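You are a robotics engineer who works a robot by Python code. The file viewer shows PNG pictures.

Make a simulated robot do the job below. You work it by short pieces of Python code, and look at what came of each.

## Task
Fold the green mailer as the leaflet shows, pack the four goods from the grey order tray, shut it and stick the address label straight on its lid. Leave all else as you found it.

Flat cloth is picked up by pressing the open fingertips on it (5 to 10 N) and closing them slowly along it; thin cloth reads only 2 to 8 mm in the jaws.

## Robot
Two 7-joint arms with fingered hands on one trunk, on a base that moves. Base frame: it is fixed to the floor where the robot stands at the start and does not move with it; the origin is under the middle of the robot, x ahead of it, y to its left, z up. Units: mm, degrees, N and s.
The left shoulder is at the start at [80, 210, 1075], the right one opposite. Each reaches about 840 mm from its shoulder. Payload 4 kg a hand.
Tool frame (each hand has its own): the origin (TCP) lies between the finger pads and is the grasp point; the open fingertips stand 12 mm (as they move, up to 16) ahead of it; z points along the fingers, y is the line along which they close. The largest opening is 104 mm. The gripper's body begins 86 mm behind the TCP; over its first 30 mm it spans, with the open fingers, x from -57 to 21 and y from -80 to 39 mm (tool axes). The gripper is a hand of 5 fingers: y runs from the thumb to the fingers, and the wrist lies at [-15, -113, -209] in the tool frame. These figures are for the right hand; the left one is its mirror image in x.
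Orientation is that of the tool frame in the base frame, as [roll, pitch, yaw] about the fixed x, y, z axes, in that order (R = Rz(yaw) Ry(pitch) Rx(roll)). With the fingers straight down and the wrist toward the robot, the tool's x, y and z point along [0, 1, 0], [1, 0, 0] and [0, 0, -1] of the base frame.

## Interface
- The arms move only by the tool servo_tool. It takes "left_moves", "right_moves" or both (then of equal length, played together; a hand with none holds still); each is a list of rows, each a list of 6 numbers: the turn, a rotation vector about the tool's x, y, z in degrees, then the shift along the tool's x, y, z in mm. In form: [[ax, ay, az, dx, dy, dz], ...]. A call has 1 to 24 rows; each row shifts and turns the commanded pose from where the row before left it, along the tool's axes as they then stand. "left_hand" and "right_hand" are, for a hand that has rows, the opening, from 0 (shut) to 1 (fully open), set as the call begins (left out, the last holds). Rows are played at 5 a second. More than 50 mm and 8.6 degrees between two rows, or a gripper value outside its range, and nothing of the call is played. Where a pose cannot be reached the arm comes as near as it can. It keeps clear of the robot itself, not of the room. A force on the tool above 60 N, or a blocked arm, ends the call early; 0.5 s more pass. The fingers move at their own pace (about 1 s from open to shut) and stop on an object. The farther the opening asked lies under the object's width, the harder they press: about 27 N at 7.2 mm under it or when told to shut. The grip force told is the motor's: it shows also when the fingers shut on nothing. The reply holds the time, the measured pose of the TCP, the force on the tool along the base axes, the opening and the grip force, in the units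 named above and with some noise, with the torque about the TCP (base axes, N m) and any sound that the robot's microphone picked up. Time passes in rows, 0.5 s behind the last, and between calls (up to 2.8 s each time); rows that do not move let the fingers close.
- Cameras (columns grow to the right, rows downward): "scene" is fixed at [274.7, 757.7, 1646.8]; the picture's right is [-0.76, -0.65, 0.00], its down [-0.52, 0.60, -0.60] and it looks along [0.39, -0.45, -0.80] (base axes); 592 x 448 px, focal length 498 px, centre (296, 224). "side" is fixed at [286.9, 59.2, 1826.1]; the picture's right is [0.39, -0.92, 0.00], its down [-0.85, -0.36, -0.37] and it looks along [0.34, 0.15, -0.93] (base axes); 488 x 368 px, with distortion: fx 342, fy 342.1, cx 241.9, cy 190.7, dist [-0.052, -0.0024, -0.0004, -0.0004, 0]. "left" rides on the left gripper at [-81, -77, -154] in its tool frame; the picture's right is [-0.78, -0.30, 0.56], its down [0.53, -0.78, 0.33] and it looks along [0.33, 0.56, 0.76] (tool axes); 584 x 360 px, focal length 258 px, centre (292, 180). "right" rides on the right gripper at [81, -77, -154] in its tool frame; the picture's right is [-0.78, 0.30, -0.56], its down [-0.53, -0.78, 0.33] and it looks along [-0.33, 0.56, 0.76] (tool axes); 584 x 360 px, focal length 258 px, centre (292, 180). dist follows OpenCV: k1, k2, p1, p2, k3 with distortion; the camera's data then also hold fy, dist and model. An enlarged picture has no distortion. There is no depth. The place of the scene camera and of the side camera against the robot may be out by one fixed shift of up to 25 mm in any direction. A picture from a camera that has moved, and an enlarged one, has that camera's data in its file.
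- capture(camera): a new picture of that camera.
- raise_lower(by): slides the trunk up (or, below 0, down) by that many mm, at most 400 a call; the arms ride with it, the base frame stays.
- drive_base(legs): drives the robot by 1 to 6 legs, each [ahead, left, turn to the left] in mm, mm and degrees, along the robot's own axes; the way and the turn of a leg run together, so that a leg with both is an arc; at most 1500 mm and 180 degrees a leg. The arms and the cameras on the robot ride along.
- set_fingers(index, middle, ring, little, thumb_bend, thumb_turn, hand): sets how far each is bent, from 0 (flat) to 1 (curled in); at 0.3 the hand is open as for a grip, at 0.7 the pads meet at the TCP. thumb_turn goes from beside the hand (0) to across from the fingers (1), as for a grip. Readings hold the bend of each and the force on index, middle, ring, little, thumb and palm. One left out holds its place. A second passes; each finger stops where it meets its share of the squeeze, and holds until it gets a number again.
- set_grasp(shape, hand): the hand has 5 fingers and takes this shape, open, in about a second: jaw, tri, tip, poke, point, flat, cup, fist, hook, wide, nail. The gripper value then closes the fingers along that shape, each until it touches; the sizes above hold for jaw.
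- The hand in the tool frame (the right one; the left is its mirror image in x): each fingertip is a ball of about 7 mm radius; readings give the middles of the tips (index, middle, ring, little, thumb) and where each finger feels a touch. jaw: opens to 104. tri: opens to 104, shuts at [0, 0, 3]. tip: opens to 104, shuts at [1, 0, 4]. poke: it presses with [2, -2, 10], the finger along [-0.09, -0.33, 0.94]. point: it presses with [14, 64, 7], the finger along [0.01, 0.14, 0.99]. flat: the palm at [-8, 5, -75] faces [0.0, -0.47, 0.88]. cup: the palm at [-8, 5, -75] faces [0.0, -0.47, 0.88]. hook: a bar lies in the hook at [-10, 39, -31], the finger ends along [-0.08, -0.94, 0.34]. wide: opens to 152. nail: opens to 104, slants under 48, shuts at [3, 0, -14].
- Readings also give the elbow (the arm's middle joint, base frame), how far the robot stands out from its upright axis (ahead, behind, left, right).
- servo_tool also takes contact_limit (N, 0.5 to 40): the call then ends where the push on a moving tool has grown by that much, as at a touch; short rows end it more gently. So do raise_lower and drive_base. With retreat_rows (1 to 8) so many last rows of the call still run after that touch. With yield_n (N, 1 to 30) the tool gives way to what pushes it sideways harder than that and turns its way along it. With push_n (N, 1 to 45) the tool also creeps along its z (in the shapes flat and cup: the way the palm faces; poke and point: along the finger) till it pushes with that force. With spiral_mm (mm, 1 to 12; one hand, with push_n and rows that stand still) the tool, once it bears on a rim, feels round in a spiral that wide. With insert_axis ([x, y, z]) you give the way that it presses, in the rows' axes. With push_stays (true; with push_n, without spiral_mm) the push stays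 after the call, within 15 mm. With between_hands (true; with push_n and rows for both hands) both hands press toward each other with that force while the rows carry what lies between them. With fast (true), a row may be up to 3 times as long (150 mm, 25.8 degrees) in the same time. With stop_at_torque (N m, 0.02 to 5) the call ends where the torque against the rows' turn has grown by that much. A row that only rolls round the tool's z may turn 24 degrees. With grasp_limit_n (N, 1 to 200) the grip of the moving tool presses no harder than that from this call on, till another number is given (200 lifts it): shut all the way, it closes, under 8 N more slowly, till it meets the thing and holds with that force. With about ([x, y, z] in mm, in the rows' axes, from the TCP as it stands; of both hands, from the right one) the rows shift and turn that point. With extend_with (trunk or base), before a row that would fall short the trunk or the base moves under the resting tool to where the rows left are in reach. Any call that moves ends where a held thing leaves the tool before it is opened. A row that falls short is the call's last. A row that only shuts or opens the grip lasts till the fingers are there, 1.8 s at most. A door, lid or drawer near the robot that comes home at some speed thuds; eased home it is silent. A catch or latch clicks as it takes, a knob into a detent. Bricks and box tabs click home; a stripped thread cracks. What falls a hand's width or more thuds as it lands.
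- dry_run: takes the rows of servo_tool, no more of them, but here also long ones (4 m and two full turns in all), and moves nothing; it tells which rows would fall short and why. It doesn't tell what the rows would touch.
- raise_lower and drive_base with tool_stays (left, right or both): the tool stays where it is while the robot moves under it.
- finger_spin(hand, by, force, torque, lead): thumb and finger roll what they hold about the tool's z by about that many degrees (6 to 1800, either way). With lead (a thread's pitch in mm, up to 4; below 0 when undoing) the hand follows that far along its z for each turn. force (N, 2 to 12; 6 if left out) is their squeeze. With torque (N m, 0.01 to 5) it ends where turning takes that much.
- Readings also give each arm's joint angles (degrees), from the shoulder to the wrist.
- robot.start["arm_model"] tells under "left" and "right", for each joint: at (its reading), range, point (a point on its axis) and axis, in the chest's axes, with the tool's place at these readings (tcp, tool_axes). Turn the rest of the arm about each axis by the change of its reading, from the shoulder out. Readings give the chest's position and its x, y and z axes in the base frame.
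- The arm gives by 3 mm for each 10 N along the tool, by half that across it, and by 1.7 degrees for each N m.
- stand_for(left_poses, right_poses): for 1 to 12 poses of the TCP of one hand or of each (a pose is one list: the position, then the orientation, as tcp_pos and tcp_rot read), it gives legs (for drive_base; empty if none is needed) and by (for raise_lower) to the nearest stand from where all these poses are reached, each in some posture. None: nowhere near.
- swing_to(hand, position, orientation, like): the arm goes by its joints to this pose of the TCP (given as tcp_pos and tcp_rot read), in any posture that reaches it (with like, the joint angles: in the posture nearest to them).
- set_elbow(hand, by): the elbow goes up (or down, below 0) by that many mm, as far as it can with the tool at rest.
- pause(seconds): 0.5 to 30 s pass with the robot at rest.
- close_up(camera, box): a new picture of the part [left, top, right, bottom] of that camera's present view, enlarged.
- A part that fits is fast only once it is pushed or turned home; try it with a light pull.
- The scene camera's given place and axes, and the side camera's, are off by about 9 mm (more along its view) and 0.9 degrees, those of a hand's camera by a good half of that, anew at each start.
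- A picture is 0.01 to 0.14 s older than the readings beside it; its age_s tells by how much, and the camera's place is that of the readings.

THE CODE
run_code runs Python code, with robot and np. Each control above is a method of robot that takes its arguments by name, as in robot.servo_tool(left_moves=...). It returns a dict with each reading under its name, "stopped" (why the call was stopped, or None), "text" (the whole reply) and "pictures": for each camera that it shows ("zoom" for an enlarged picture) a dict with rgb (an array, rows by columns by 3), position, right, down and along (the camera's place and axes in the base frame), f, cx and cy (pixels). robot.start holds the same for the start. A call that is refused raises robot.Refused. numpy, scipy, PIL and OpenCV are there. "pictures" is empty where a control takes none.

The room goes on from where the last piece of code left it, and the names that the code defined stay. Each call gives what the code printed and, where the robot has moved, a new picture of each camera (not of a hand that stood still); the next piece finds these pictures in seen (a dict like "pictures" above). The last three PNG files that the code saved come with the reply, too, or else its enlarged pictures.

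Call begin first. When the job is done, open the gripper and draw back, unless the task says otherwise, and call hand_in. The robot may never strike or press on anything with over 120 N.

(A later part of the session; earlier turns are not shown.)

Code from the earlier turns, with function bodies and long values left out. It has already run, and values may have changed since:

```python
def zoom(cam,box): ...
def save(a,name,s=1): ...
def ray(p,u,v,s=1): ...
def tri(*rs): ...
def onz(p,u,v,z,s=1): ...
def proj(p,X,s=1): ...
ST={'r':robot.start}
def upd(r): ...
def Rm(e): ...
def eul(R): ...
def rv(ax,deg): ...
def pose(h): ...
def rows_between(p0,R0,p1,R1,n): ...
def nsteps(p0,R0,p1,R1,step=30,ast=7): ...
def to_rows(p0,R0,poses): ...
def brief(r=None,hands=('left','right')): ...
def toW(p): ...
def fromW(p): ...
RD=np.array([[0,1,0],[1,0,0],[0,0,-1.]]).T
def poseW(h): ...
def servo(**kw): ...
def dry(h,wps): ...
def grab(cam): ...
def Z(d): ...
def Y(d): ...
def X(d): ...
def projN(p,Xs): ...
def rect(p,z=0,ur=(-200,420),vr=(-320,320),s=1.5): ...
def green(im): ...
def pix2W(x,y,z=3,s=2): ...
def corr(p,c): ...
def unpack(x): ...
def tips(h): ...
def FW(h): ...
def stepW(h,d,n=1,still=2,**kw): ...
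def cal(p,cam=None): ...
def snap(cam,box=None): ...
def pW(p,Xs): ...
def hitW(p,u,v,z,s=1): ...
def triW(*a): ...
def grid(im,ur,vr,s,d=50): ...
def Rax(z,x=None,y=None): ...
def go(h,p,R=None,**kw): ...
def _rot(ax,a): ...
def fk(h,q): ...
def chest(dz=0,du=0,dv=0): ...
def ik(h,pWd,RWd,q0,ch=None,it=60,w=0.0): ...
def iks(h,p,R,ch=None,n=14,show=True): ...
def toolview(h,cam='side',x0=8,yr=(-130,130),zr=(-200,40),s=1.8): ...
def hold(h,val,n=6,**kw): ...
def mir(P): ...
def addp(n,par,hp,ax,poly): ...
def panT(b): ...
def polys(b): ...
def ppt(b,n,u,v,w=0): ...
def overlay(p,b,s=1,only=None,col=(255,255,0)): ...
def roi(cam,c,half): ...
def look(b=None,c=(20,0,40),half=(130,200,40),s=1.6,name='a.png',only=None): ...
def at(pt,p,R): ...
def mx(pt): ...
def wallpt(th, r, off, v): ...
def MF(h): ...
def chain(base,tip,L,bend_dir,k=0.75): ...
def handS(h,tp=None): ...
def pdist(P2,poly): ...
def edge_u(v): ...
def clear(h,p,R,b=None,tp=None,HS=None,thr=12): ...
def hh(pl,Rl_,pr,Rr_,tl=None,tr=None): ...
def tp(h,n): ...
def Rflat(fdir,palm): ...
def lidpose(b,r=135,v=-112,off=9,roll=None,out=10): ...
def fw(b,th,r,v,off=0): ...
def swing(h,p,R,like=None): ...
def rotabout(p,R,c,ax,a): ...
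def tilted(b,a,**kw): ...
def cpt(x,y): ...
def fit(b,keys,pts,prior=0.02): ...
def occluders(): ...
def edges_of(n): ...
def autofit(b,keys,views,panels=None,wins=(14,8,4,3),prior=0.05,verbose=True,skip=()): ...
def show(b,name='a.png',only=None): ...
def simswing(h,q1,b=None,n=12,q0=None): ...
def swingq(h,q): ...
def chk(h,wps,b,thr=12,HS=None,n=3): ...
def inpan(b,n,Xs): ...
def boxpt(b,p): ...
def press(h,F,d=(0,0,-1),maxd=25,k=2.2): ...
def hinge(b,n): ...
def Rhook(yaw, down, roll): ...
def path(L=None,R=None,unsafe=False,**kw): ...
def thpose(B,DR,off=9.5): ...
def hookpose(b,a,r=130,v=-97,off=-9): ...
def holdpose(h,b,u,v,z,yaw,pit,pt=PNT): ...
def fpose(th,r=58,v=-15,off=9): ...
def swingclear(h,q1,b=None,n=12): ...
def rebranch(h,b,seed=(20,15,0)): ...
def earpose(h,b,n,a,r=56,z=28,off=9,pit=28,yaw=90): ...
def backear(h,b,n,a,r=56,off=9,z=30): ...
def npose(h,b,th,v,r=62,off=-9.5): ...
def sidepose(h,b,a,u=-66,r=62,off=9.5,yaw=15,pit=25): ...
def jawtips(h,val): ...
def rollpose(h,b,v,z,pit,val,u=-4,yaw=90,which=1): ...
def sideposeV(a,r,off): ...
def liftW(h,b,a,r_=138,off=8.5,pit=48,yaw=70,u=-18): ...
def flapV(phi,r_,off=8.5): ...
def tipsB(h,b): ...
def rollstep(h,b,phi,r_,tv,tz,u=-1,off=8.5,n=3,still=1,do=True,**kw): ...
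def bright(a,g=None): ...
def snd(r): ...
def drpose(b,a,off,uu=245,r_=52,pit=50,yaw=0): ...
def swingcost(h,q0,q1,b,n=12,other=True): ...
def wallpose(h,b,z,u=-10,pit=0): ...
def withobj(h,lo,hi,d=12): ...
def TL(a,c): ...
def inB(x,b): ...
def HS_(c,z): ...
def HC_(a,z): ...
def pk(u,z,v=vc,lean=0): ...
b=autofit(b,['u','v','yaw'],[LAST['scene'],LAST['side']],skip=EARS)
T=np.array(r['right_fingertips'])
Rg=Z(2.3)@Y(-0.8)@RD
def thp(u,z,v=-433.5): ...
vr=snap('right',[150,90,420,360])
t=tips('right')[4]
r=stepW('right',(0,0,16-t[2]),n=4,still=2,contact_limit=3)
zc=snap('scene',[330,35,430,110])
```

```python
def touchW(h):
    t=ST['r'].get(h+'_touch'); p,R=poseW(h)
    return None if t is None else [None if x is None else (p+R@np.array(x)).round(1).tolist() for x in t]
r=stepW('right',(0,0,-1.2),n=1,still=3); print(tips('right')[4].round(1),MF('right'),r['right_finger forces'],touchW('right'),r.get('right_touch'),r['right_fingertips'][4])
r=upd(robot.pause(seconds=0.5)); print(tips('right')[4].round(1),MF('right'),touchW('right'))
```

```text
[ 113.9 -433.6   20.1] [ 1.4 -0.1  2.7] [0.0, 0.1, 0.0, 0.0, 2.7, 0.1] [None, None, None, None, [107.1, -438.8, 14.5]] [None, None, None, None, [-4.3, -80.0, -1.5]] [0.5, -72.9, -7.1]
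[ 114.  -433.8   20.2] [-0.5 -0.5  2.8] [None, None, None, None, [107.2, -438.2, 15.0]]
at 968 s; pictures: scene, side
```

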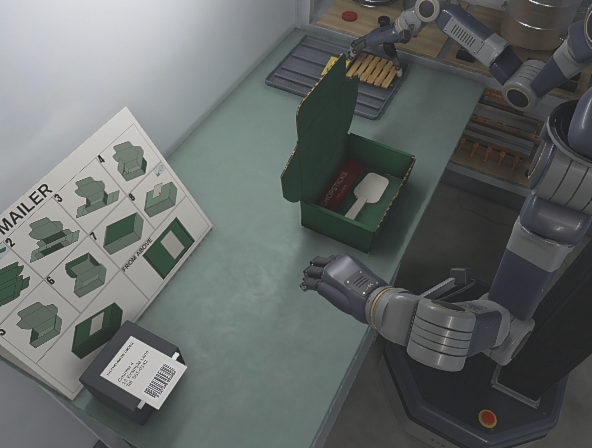

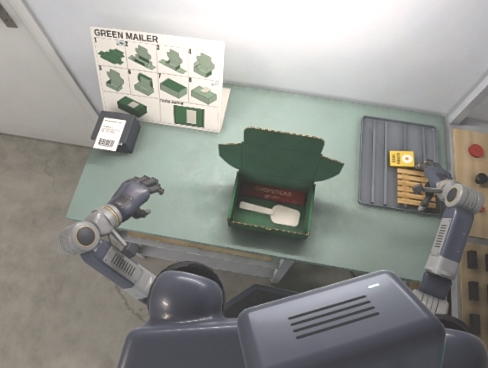

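```python
r=stepW('right',(0,0,2.5),n=2,still=1); t=tips('right')[4]
r=stepW('right',(121.5-t[0],0,0),n=6,still=2); print(tips('right')[[1,4]].round(1).tolist(),MF('right'),r['right_finger forces'],touchW('right'))
r=stepW('right',(-2,0,0),n=2,still=1); t=tips('right')[4]
r=stepW('right',(0,0,16-t[2]),n=5,still=2,contact_limit=3); print(tips('right').round(1).tolist(),FW('right'),r['right_finger forces'],touchW('right'))
zc=snap('scene',[330,35,430,110]); save(bright(zc['rgb'],1.5),'c.png',2)
vr=snap('right',[150,60,420,360]); save(vr['rgb'],'b.png',2)
```

```text
[[266.5, -438.0, 20.4], [118.6, -433.1, 20.0]] [-0.5  0.2  0.4] [0.1, 0.0, 0.0, 0.0, 0.1, 0.2] [None, None, None, None, [113.4, -437.2, 14.9]]
[[263.3, -421.4, 18.8], [264.2, -438.6, 17.2], [266.3, -454.9, 21.1], [260.9, -471.2, 39.9], [116.3, -433.7, 16.8]] [-0.7  0.7  0.5] [0.1, 0.0, 0.0, 0.0, 0.1, 0.0] [None, None, None, None, [111.0, -437.7, 11.7]]
at 973 s; pictures: scene, right, side, c.png, b.png
```

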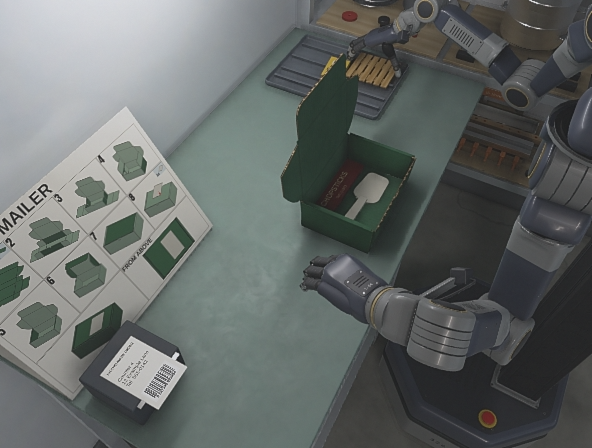

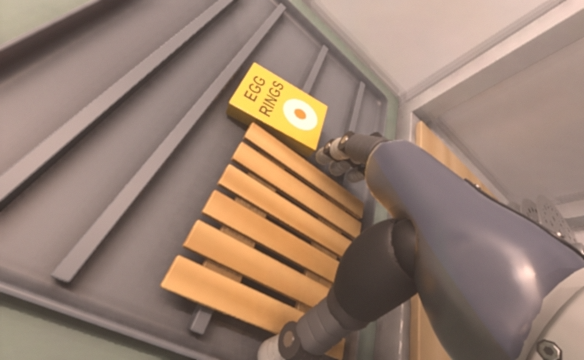

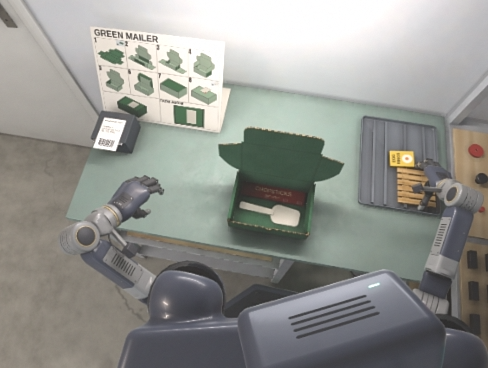

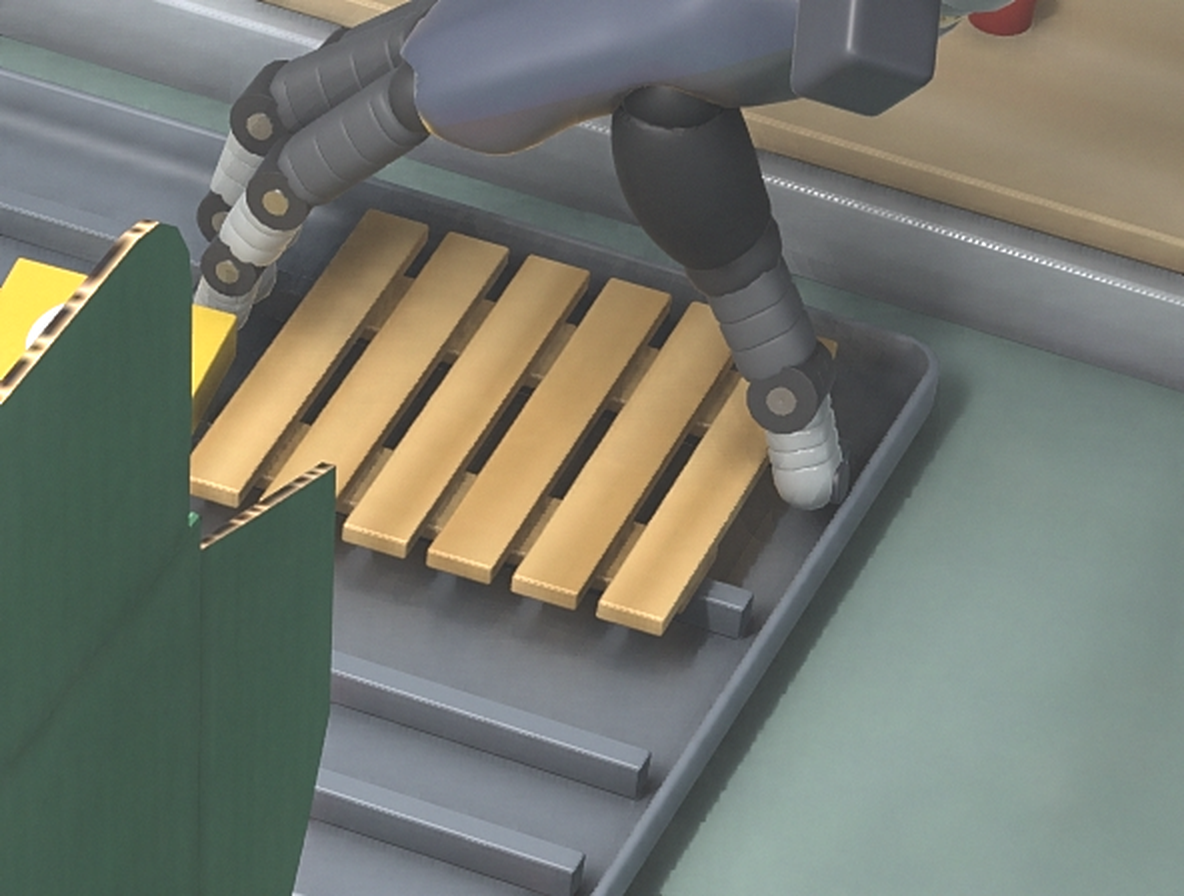

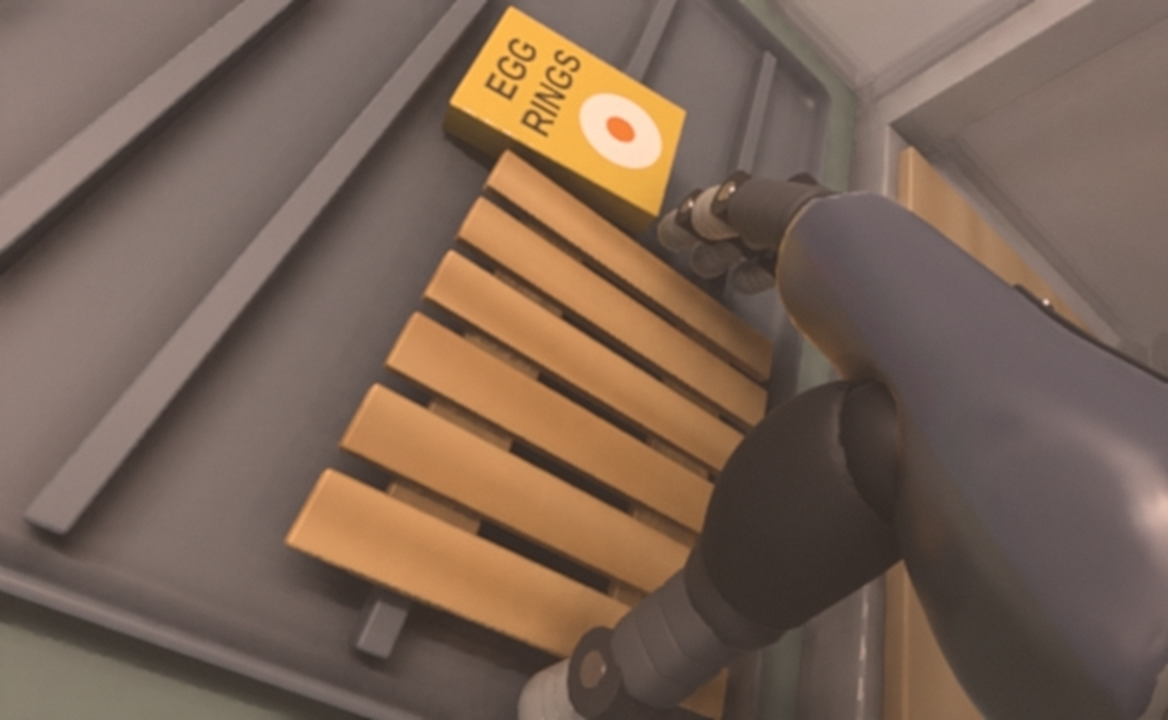

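```python
p,R=poseW('right'); dl=R.T@np.array([-1.,0,0])
r=servo(right_moves=[[0,0,0,*map(float,dl)]]*3+[[0]*6]*4,right_hand=0.6,grasp_limit_n=15); brief(r,['right']); print(touchW('right'),tips('right').round(1).tolist())
r=stepW('right',(0,0,10),n=5,still=3); brief(r,['right']); print(MF('right'),touchW('right'),tips('right').round(1).tolist())
zc=snap('scene',[330,35,430,110]); save(bright(zc['rgb'],1.5),'c.png',2)
vr=snap('right',[150,60,420,360]); save(vr['rgb'],'b.png',2)
```

```text
R W [ 190.3 -428.6   16.9] rot [178.8  -0.1 103.3] F [ 0.5 -0.3  7. ] w 107.1 ff [16.7, 7.4, 3.2, 0.0, 26.1, 0.0] j [45, 35, -34, 77, 28, -69, -13]
[[248.1, -419.8, 20.7], [248.6, -437.0, 15.3], [249.7, -454.1, 19.7], None, [129.3, -430.8, 20.5]] [[254.4, -419.9, 18.6], [254.3, -436.2, 14.8], [255.7, -453.7, 20.2], [243.9, -469.4, 35.3], [123.6, -430.6, 16.9]]
R W [ 191.  -430.7   30.4] rot [178.9   0.2 103.4] F [ 0.2 -0.2 14.3] w 91.1 ff [4.9, 0.1, 0.0, 0.0, 8.9, 0.1] j [44, 36, -34, 78, 28, -71, -12]
[-0.6 -0.1 13.8] [[233.4, -422.4, 19.9], None, None, None, [144.5, -433.5, 19.7]] [[233.7, -422.5, 24.2], [239.3, -440.1, 27.1], [245.9, -456.7, 32.2], [245.4, -471.5, 48.3], [144.5, -433.3, 25.4]]
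at 977 s; pictures: scene, right, side, c.png, b.png
```

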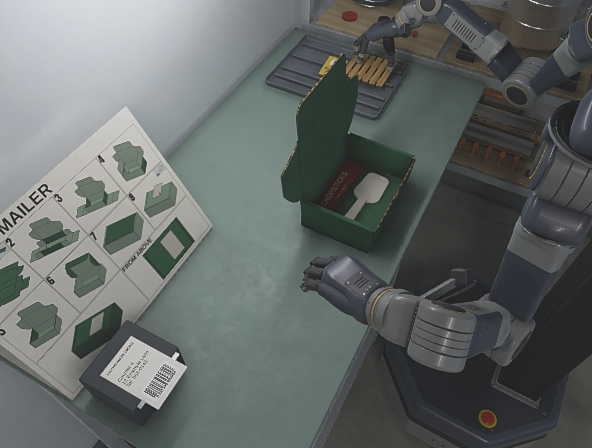

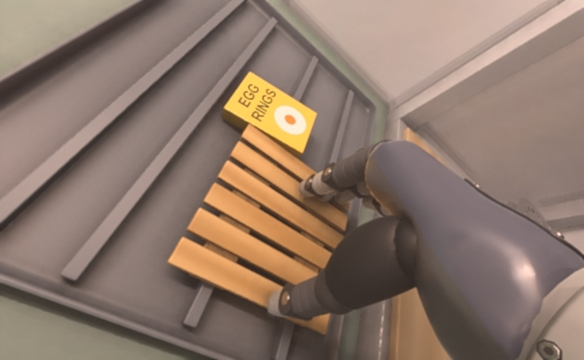

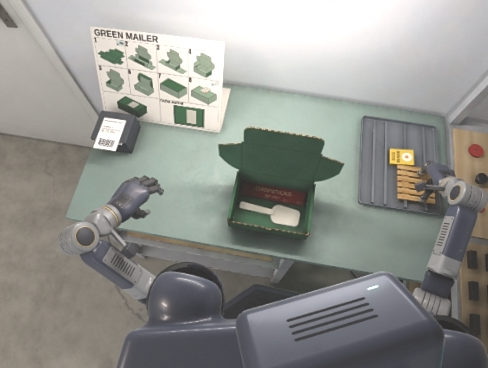

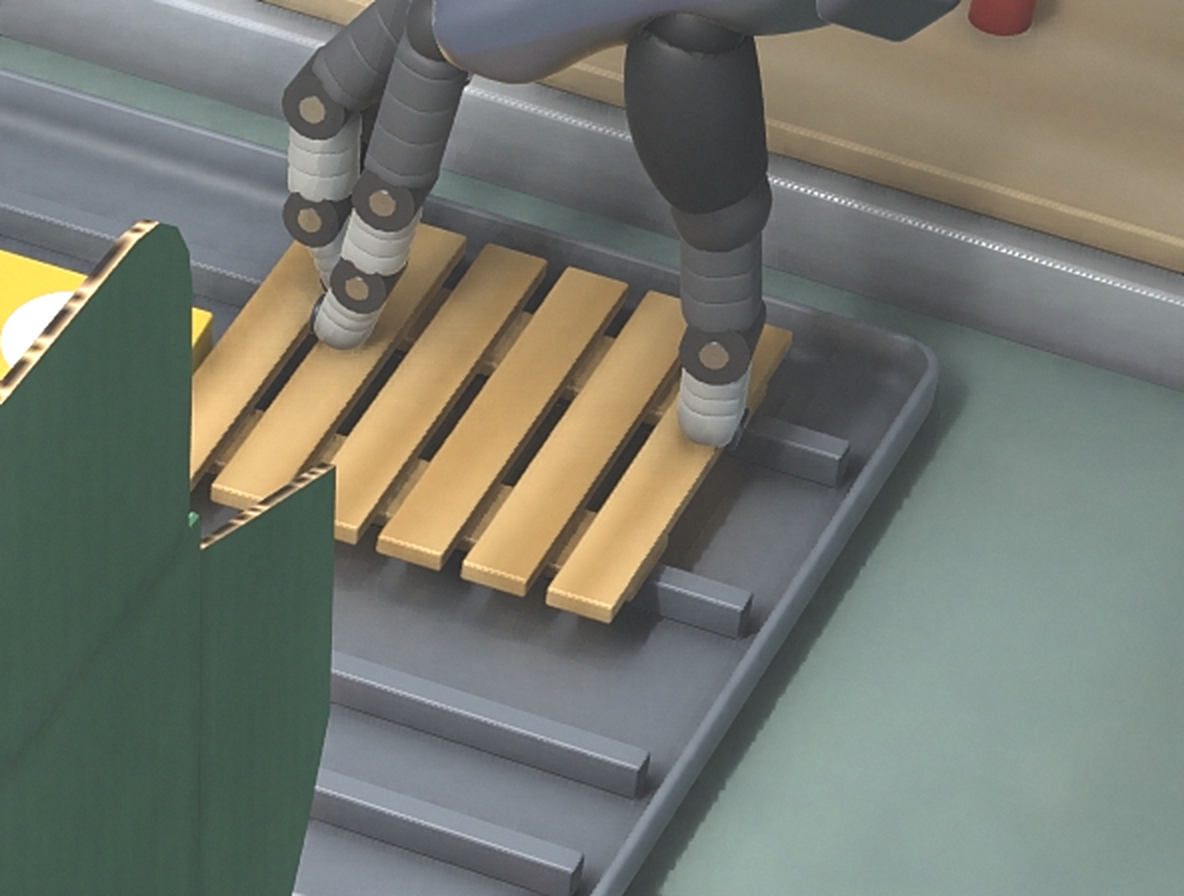

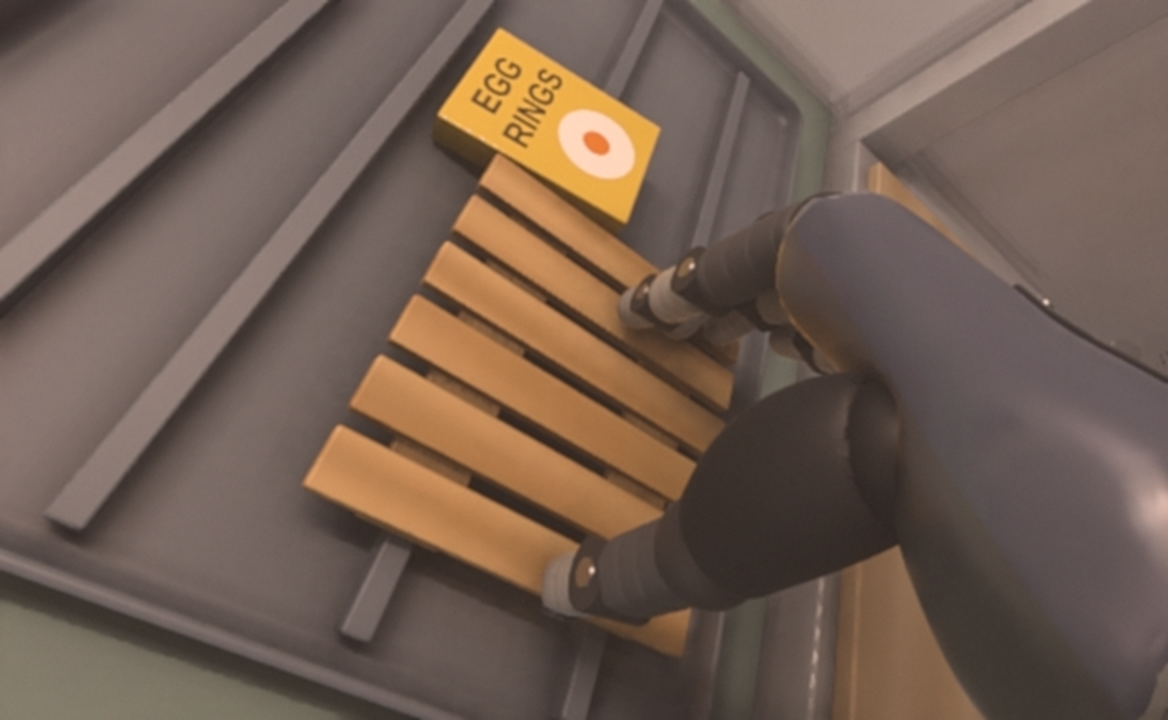

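```python
r=stepW('right',(0,0,25),n=4,still=0); r=hold('right',0.88,n=3)
r=path(R=[(np.array([150,-380,110.]),Z(2)@RD)]); brief(r,['right'])
vr=snap('right',[170,90,400,350]); zs=snap('side',[370,135,450,215]); zc=snap('scene',[310,35,420,110])
ur=(85,340);vv=(-525,-315);s=3
save(np.hstack([grid(rect(p,20,ur,vv,s),ur,vv,s,20) for p in (vr,zs,zc)]),'a.png'); save(vr['rgb'],'b.png',2)
```

```text
extra {'stopped in row 4 (right hand)': 'the held thing left the tool; the commanded pose is now the measured one'}
R W [ 149.1 -378.8  110.1] rot [-179.9    0.2  102.7] F [ 0.1 -0.6 -0.5] w 132.3 ff [0.0, 0.0, 0.0, 0.1, 0.1, 0.1] j [42, 37, -34, 97, 25, -90, -1]
at 981 s; pictures: scene, right, side, a.png, b.png
```

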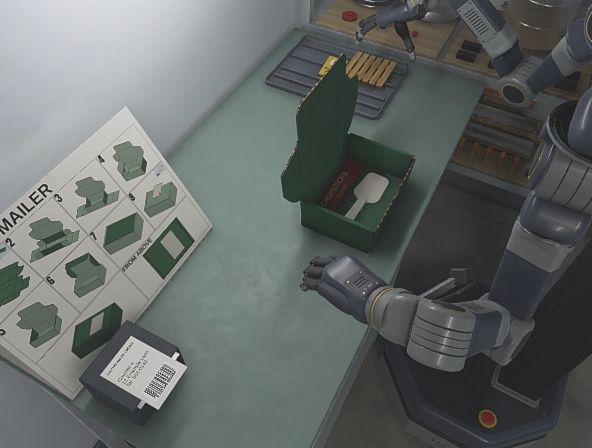

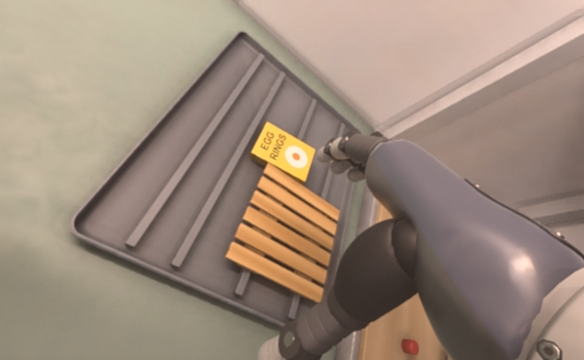

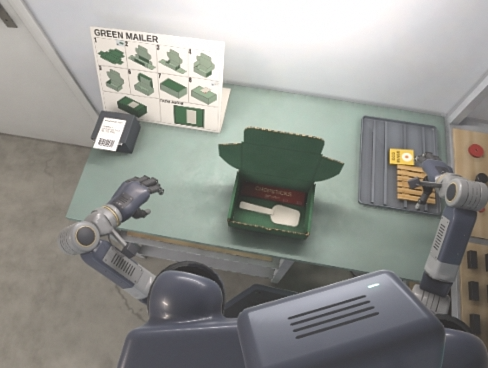

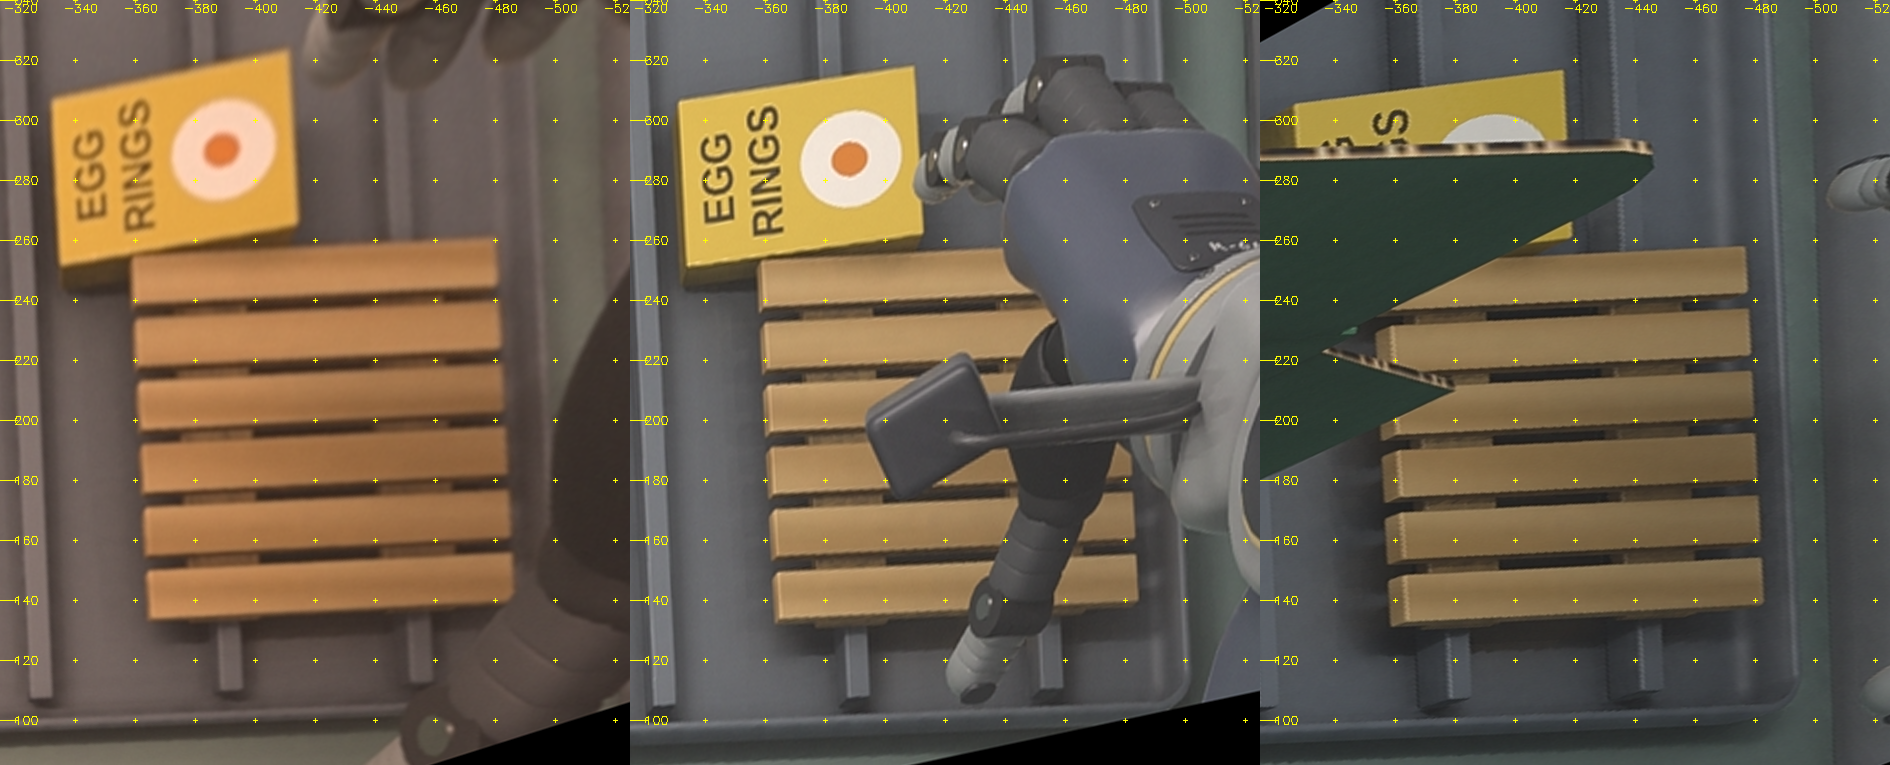

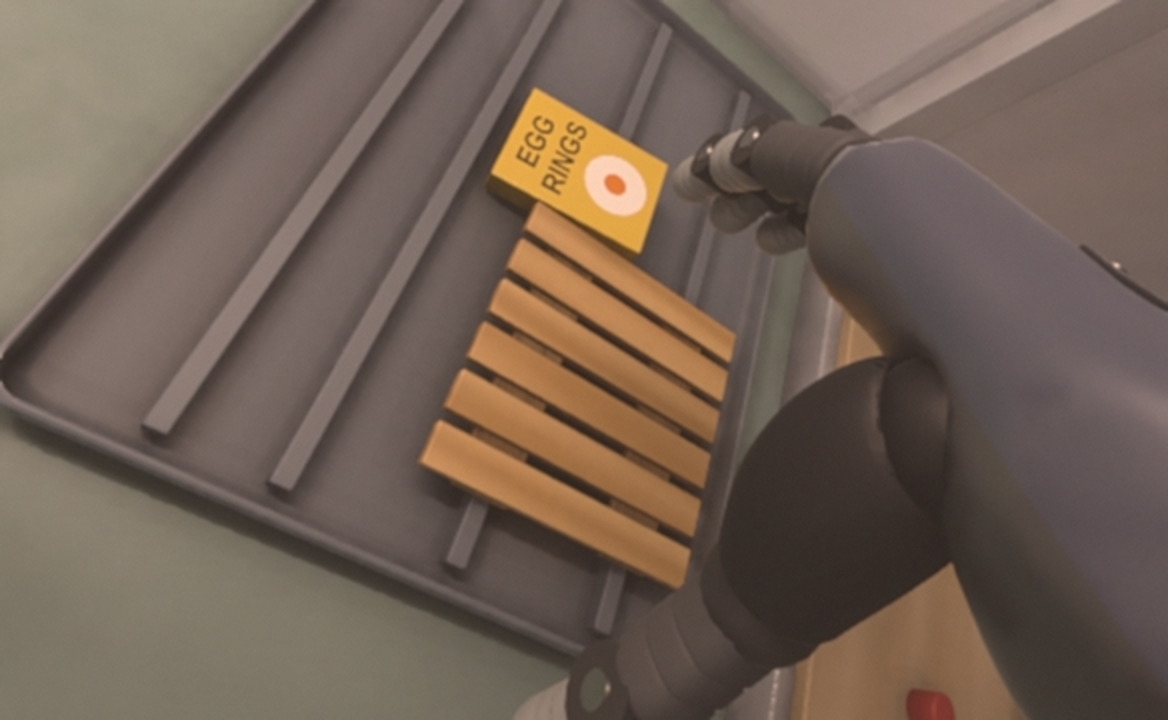

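```python
T=np.array(ST['r']['right_fingertips']); Rg=Z(2.5)@Y(5)@RD
w=[at(T[1],(283,-369,60),Rg),at(T[1],(283,-369,36),Rg)]
if chk('right',w,b,thr=20):
    r=path(R=w); r=stepW('right',(0,0,-12),n=8,still=0,contact_limit=1.5); print(tips('right').round(1).tolist(),r['right_finger forces'],touchW('right'))
    r=stepW('right',(0,0,-1.2),n=1,still=2); print(MF('right'),r['right_finger forces'])
    r=stepW('right',Z(2.5)@np.array([52,0,0.]),n=12,still=2); print(tips('right')[1],MF('right'),r['right_finger forces'])
    r=stepW('right',(0,0,20),n=4,still=0)
    r=path(R=[(np.array([170,-390,95.]),Z(2)@RD)]); brief(r,['right'])
vr=snap('right',[150,50,400,350]); zs=snap('side',[370,115,450,215]); zc=snap('scene',[290,25,420,110])
ur=(85,400);vv=(-525,-315);s=2.6
save(np.hstack([grid(rect(p,20,ur,vv,s),ur,vv,s,20) for p in (vr,zs,zc)]),'a.png')
```

```text
right every row is in reach | {'tray': (8.7, 'mid3', [208.0, -362.0, 38.0])}
extra {'stopped in row 6 (right hand)': "the force on the tool changed by as much as was asked; the commanded pose now lies on the row's line, as far along as the tool got"}
[[282.1, -352.5, 32.5], [283.2, -368.7, 30.7], [286.1, -385.9, 35.2], [279.4, -401.5, 53.2], [133.9, -364.6, 45.1]] [0.0, 0.1, 0.0, 0.0, 0.0, 0.1] [[249.2, -353.1, 17.3], None, None, None, [160.7, -364.1, 26.5]]
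[0.1 0.3 0.9] [0.0, 0.9, 0.0, 0.1, 0.1, 0.0]
[ 336.1 -366.3   30.4] [-0.1 -0.  -0. ] [0.1, 0.0, 0.1, 0.0, 0.1, 0.0]
R W [ 167.9 -390.5   92.7] rot [180.    0.1 102.7] F [-0.3 -0.5 -0.1] w 132.4 ff [0.0, 0.1, 0.0, 0.0, 0.0, 0.1] j [42, 39, -34, 91, 26, -85, -2]
at 990 s; pictures: scene, right, side, a.png
```

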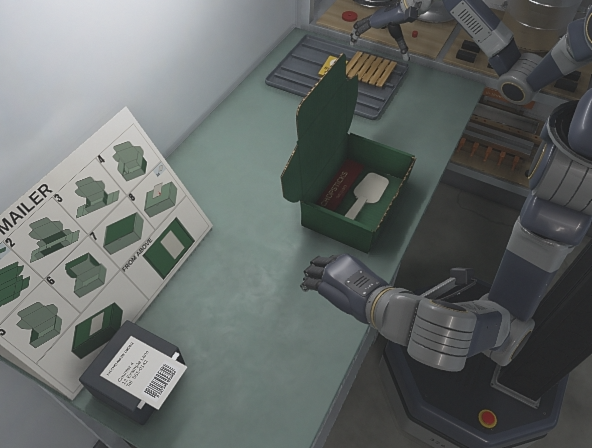

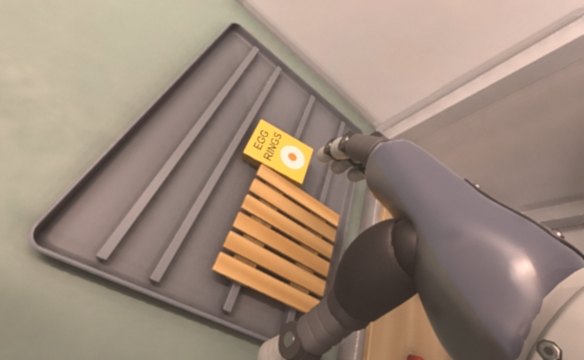

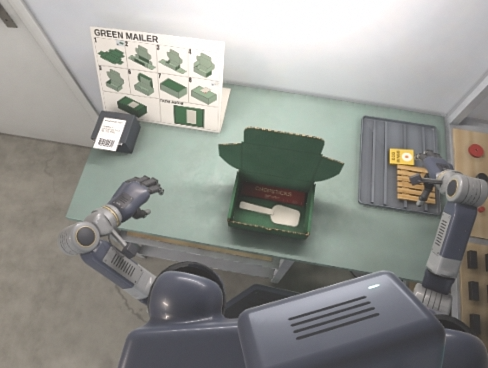

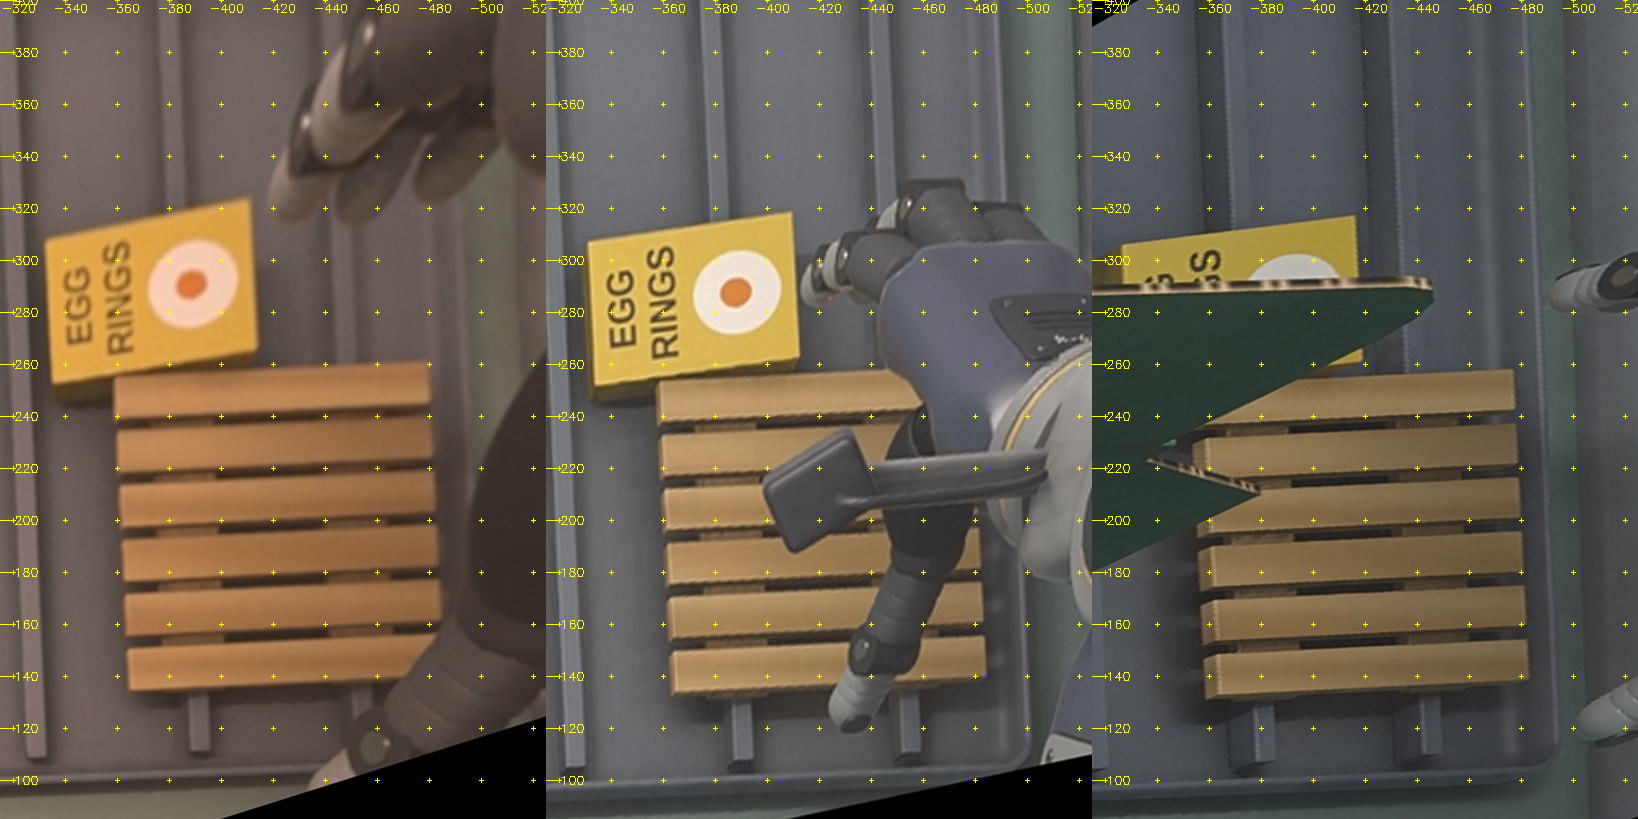

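```python
r=hold('right',0.65,n=4); T=np.array(r['right_fingertips']); Rg=Z(4)@Y(-3)@RD
w=[at(T[4],(243,-384,60),Rg),at(T[4],(243,-384,34),Rg)]
if chk('right',w,b,thr=20):
    r=path(R=w); r=stepW('right',(0,0,-10),n=8,still=0,contact_limit=1.5); print(tips('right').round(1).tolist(),r['right_finger forces'])
    r=stepW('right',(0,0,0.7),n=1,still=2); print(MF('right'),r['right_finger forces'])
    r=stepW('right',Z(2.5)@np.array([22,0,0.]),n=7,still=2); print(tips('right')[4],MF('right'),r['right_finger forces'])
    r=stepW('right',Z(2.5)@np.array([8,0,-3.]),n=3,still=2); print(tips('right')[4],MF('right'),r['right_finger forces'])
    r=stepW('right',Z(2.5)@np.array([22,0,0.]),n=7,still=2); print(tips('right')[4],MF('right'),r['right_finger forces'])
    r=stepW('right',(-6,0,25),n=4,still=0)
    r=path(R=[(np.array([170,-390,95.]),Z(2)@RD)],rh=0.88); brief(r,['right'])
vr=snap('right',[150,50,400,350]); zs=snap('side',[370,115,450,215]); zc=snap('scene',[290,25,420,110])
save(np.hstack([grid(rect(p,20,ur,vv,s),ur,vv,s,20) for p in (vr,zs,zc)]),'a.png')
```

```text
right every row is in reach | {'tray': (6.0, 'th3', [300.0, -380.0, 39.0])}
extra {'stopped in row 8 (right hand)': "the force on the tool changed by as much as was asked; the commanded pose now lies on the row's line, as far along as the tool got"}
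[[352.2, -372.0, 30.6], [355.2, -389.5, 30.5], [357.8, -406.4, 34.8], [356.3, -421.6, 52.4], [240.7, -385.9, 26.5]] [0.0, 0.0, 0.0, 0.1, 0.9, 0.1]
[ 0.1 -0.1  0.4] [0.0, 0.1, 0.0, 0.1, 0.3, 0.1]
[ 265.3 -383.6   27.2] [ 0.  -0.4  0. ] [0.0, 0.1, 0.1, 0.0, 0.0, 0.0]
[ 273.2 -382.4   23.5] [-0.2  0.  -0. ] [0.0, 0.1, 0.0, 0.1, 0.2, 0.0]
[ 296.5 -383.2   24.2] [-0.  -0.1  0.1] [0.0, 0.0, 0.0, 0.0, 0.0, 0.0]
R W [ 171.8 -390.5   94.8] rot [179.8   0.1 102.7] F [0.  0.1 1. ] w 134.0 ff [0.1, 0.1, 0.1, 0.1, 0.0, 0.0] j [40, 38, -32, 90, 25, -85, -3]
at 1005 s; pictures: scene, right, side, a.png
```

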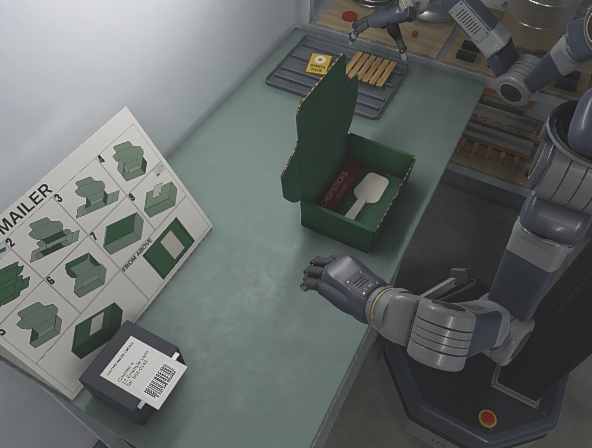

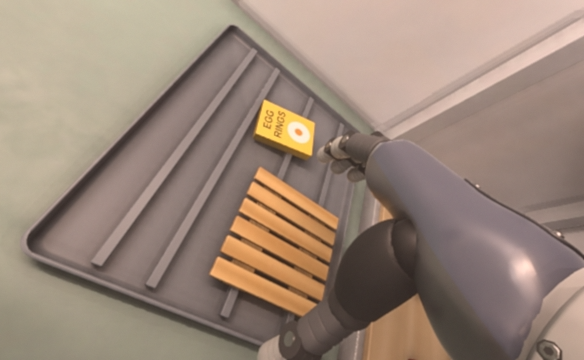

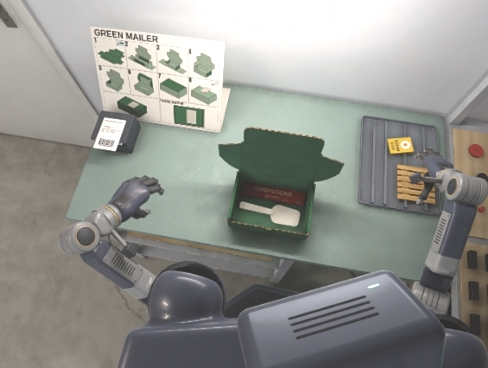

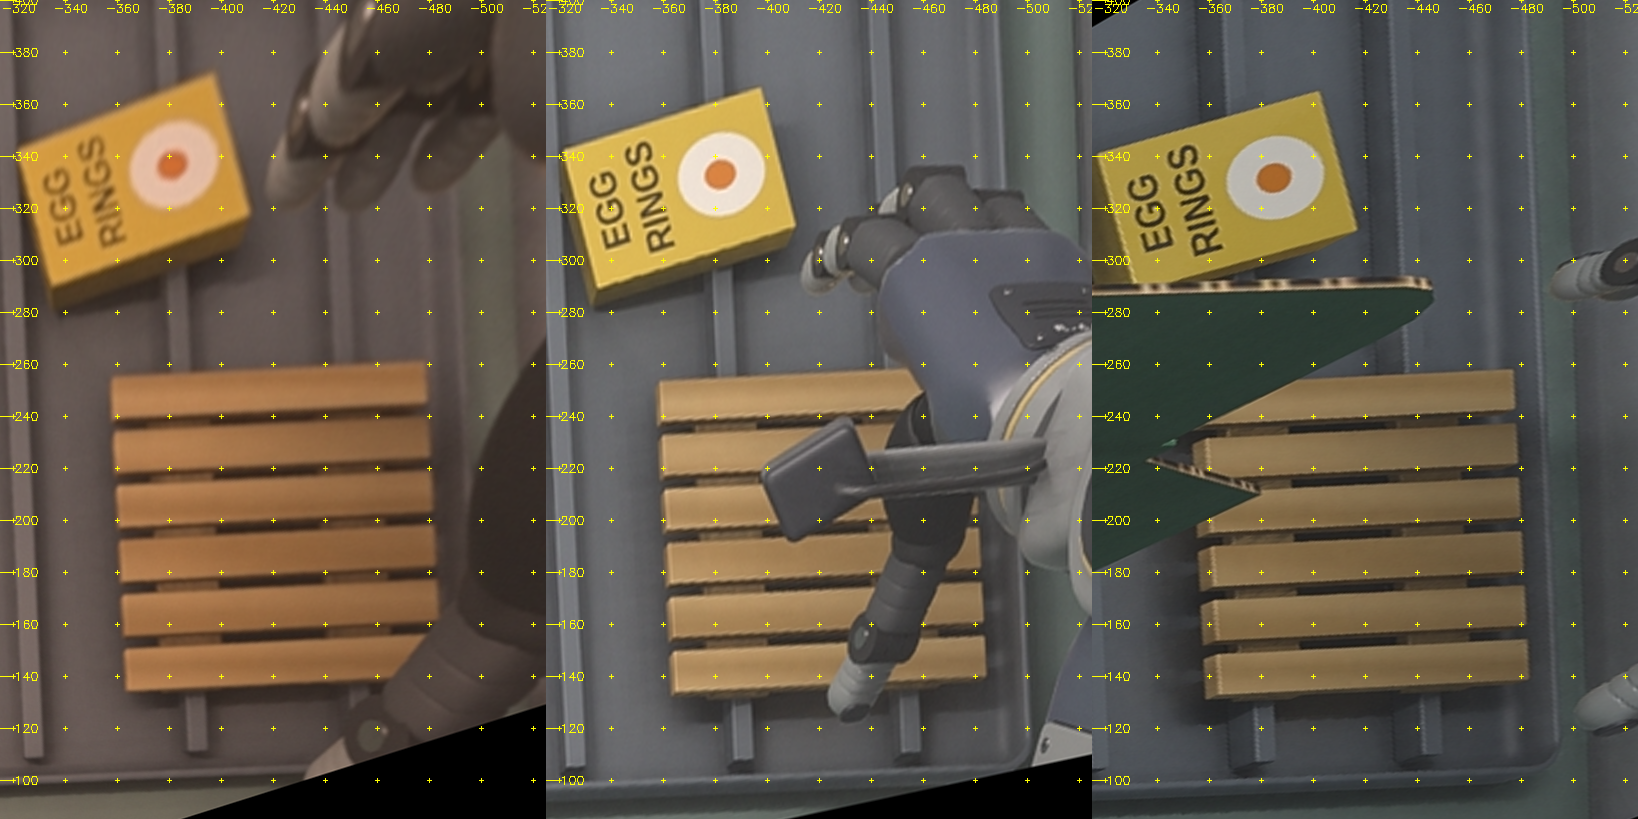

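```python
Rg=Z(2.7)@Y(-0.5)@RD
r=hold('right',0.86,n=3); T=np.array(r['right_fingertips'])
w=[(np.array([196.5,-412,60.]),Rg),(np.array([196.5,-412,28.]),Rg)]
r=path(R=w); p=poseW('right')[0]; print(p)
r=path(R=[(np.array([196.5,-412,11.5]),Rg)],step=2,contact_limit=2.5); print(poseW('right')[0],tips('right').round(1).tolist(),FW('right'),r['right_finger forces'])
r=hold('right',0.755,n=9,grasp_limit_n=7); brief(r,['right']); print(MF('right'),r['right_finger_force'],touchW('right'),tips('right').round(1).tolist())
zc=snap('scene',[330,35,430,110]); save(bright(zc['rgb'],1.5),'c.png',2)
```

```text
[ 194.8 -411.4   28.7]
[ 197.3 -412.3    9.9] [[268.8, -404.0, 15.6], [270.0, -420.6, 15.1], [271.4, -437.4, 18.9], [266.6, -452.4, 38.3], [125.6, -414.9, 15.4]] [0.  0.6 0.2] [0.0, 0.1, 0.0, 0.1, 0.0, 0.1]
R W [ 196.1 -411.3   11.8] rot [179.7  -0.1 103.6] F [-0.4  1.1  1.8] w 118.9 ff [5.4, 0.8, 2.3, 0.1, 8.1, 0.0] j [41, 35, -33, 76, 26, -69, -11]
[-0.2  0.1  1.2] 7.2 [[255.1, -400.5, 19.8], [256.2, -419.4, 15.5], [257.4, -435.4, 17.3], None, [136.5, -414.6, 20.6]] [[261.9, -402.2, 13.2], [261.1, -418.9, 13.1], [262.5, -435.5, 13.7], [253.2, -451.4, 30.4], [129.5, -414.8, 14.1]]
at 1012 s; pictures: scene, right, side, c.png
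```

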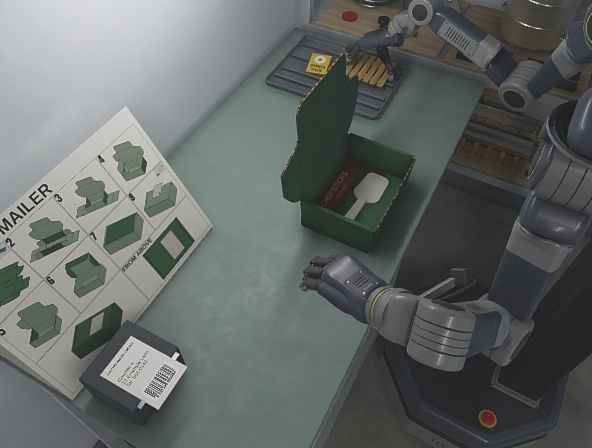

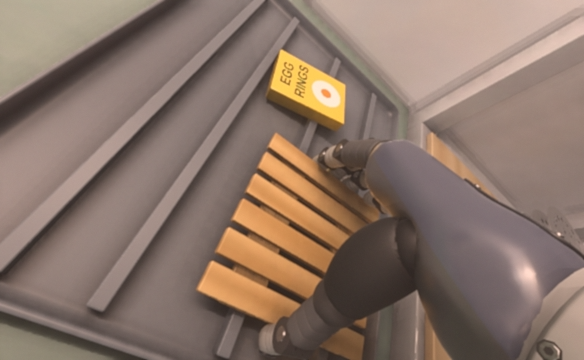

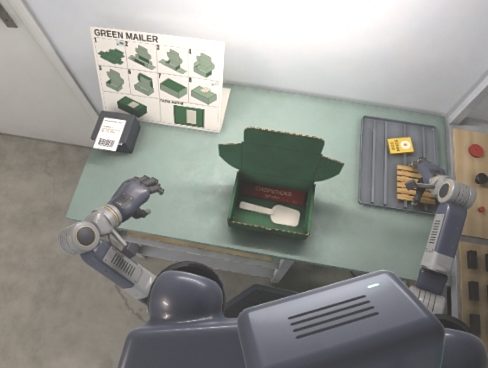

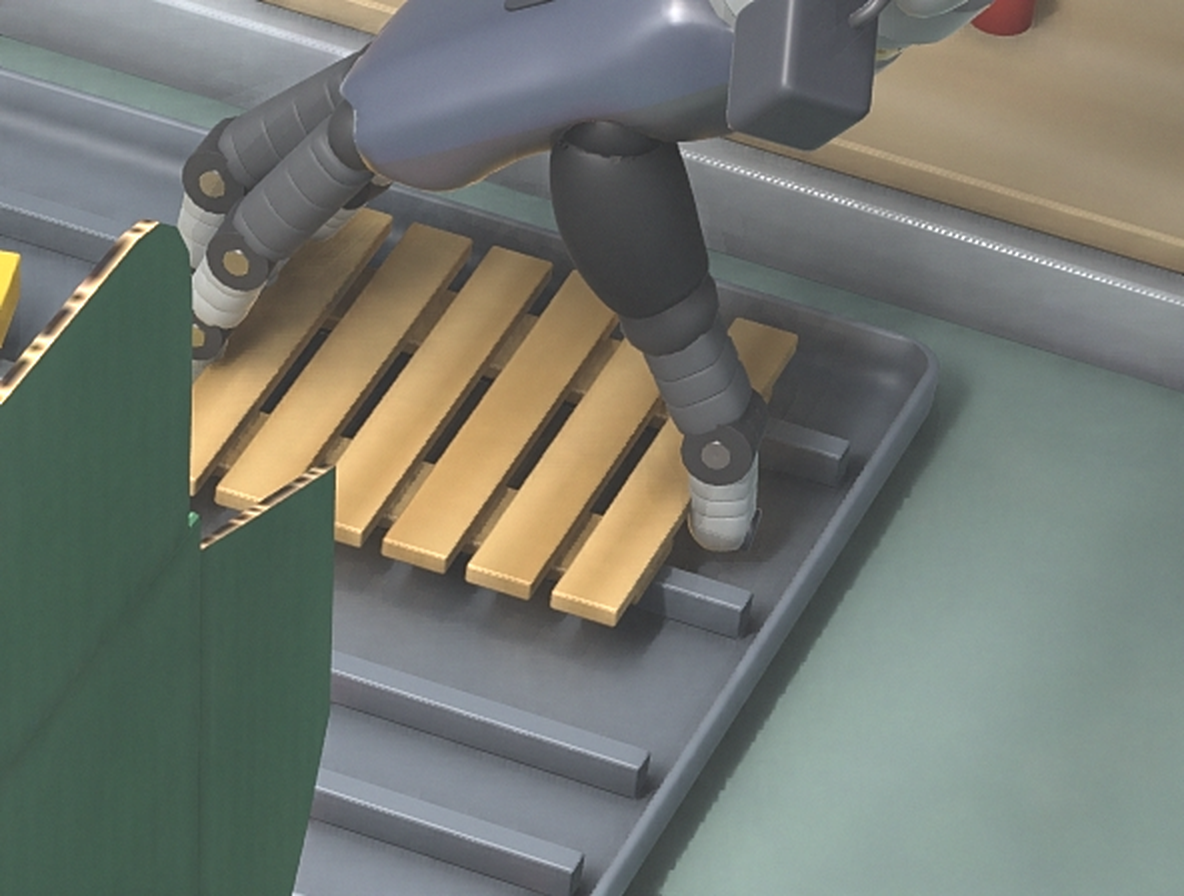

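```python
r=stepW('right',(0,0,12),n=6,still=3); brief(r,['right']); print(MF('right'),r.get('right_touch'),r['right_fingertips'])
for i in range(2):
    r=upd(robot.pause(seconds=2)); print(r['right_finger forces'],MF('right'),r.get('right_touch'),r['right_gripper_width'])
zc=snap('scene',[330,35,430,110]); save(bright(zc['rgb'],1.5),'c.png',2)
```

```text
R W [ 196.9 -412.6   21.7] rot [179.6   0.  103.9] F [-0.2 -0.1 -0.4] w 118.9 ff [4.8, 0.5, 1.8, 0.1, 7.4, 0.0] j [41, 36, -33, 78, 26, -71, -10]
[-0.1 -0.1 -0.6] [[6.7, 59.3, -6.6], [-11.6, 58.8, -3.0], [-28.3, 59.1, -5.0], None, [-0.2, -60.9, -9.6]] [[5.8, 65.0, -1.1], [-10.7, 64.0, -0.7], [-27.4, 65.1, -1.6], [-43.6, 56.5, -18.8], [-0.1, -67.4, -3.3]]
[5.2, 0.6, 1.7, 0.1, 7.6, 0.1] [ 0.1  0.1 -0.5] [[5.9, 59.1, -7.2], [-10.3, 59.3, -4.0], [-27.6, 58.5, -5.3], None, [-0.1, -61.1, -9.5]] 118.9
[5.2, 0.6, 2.5, 0.0, 8.3, 0.0] [ 0.1 -0.1 -0.7] [[7.4, 59.0, -8.6], [-10.5, 59.1, -3.2], [-28.1, 59.6, -4.4], None, [0.2, -60.0, -8.5]] 120.3
at 1018 s; pictures: scene, right, side, c.png
```

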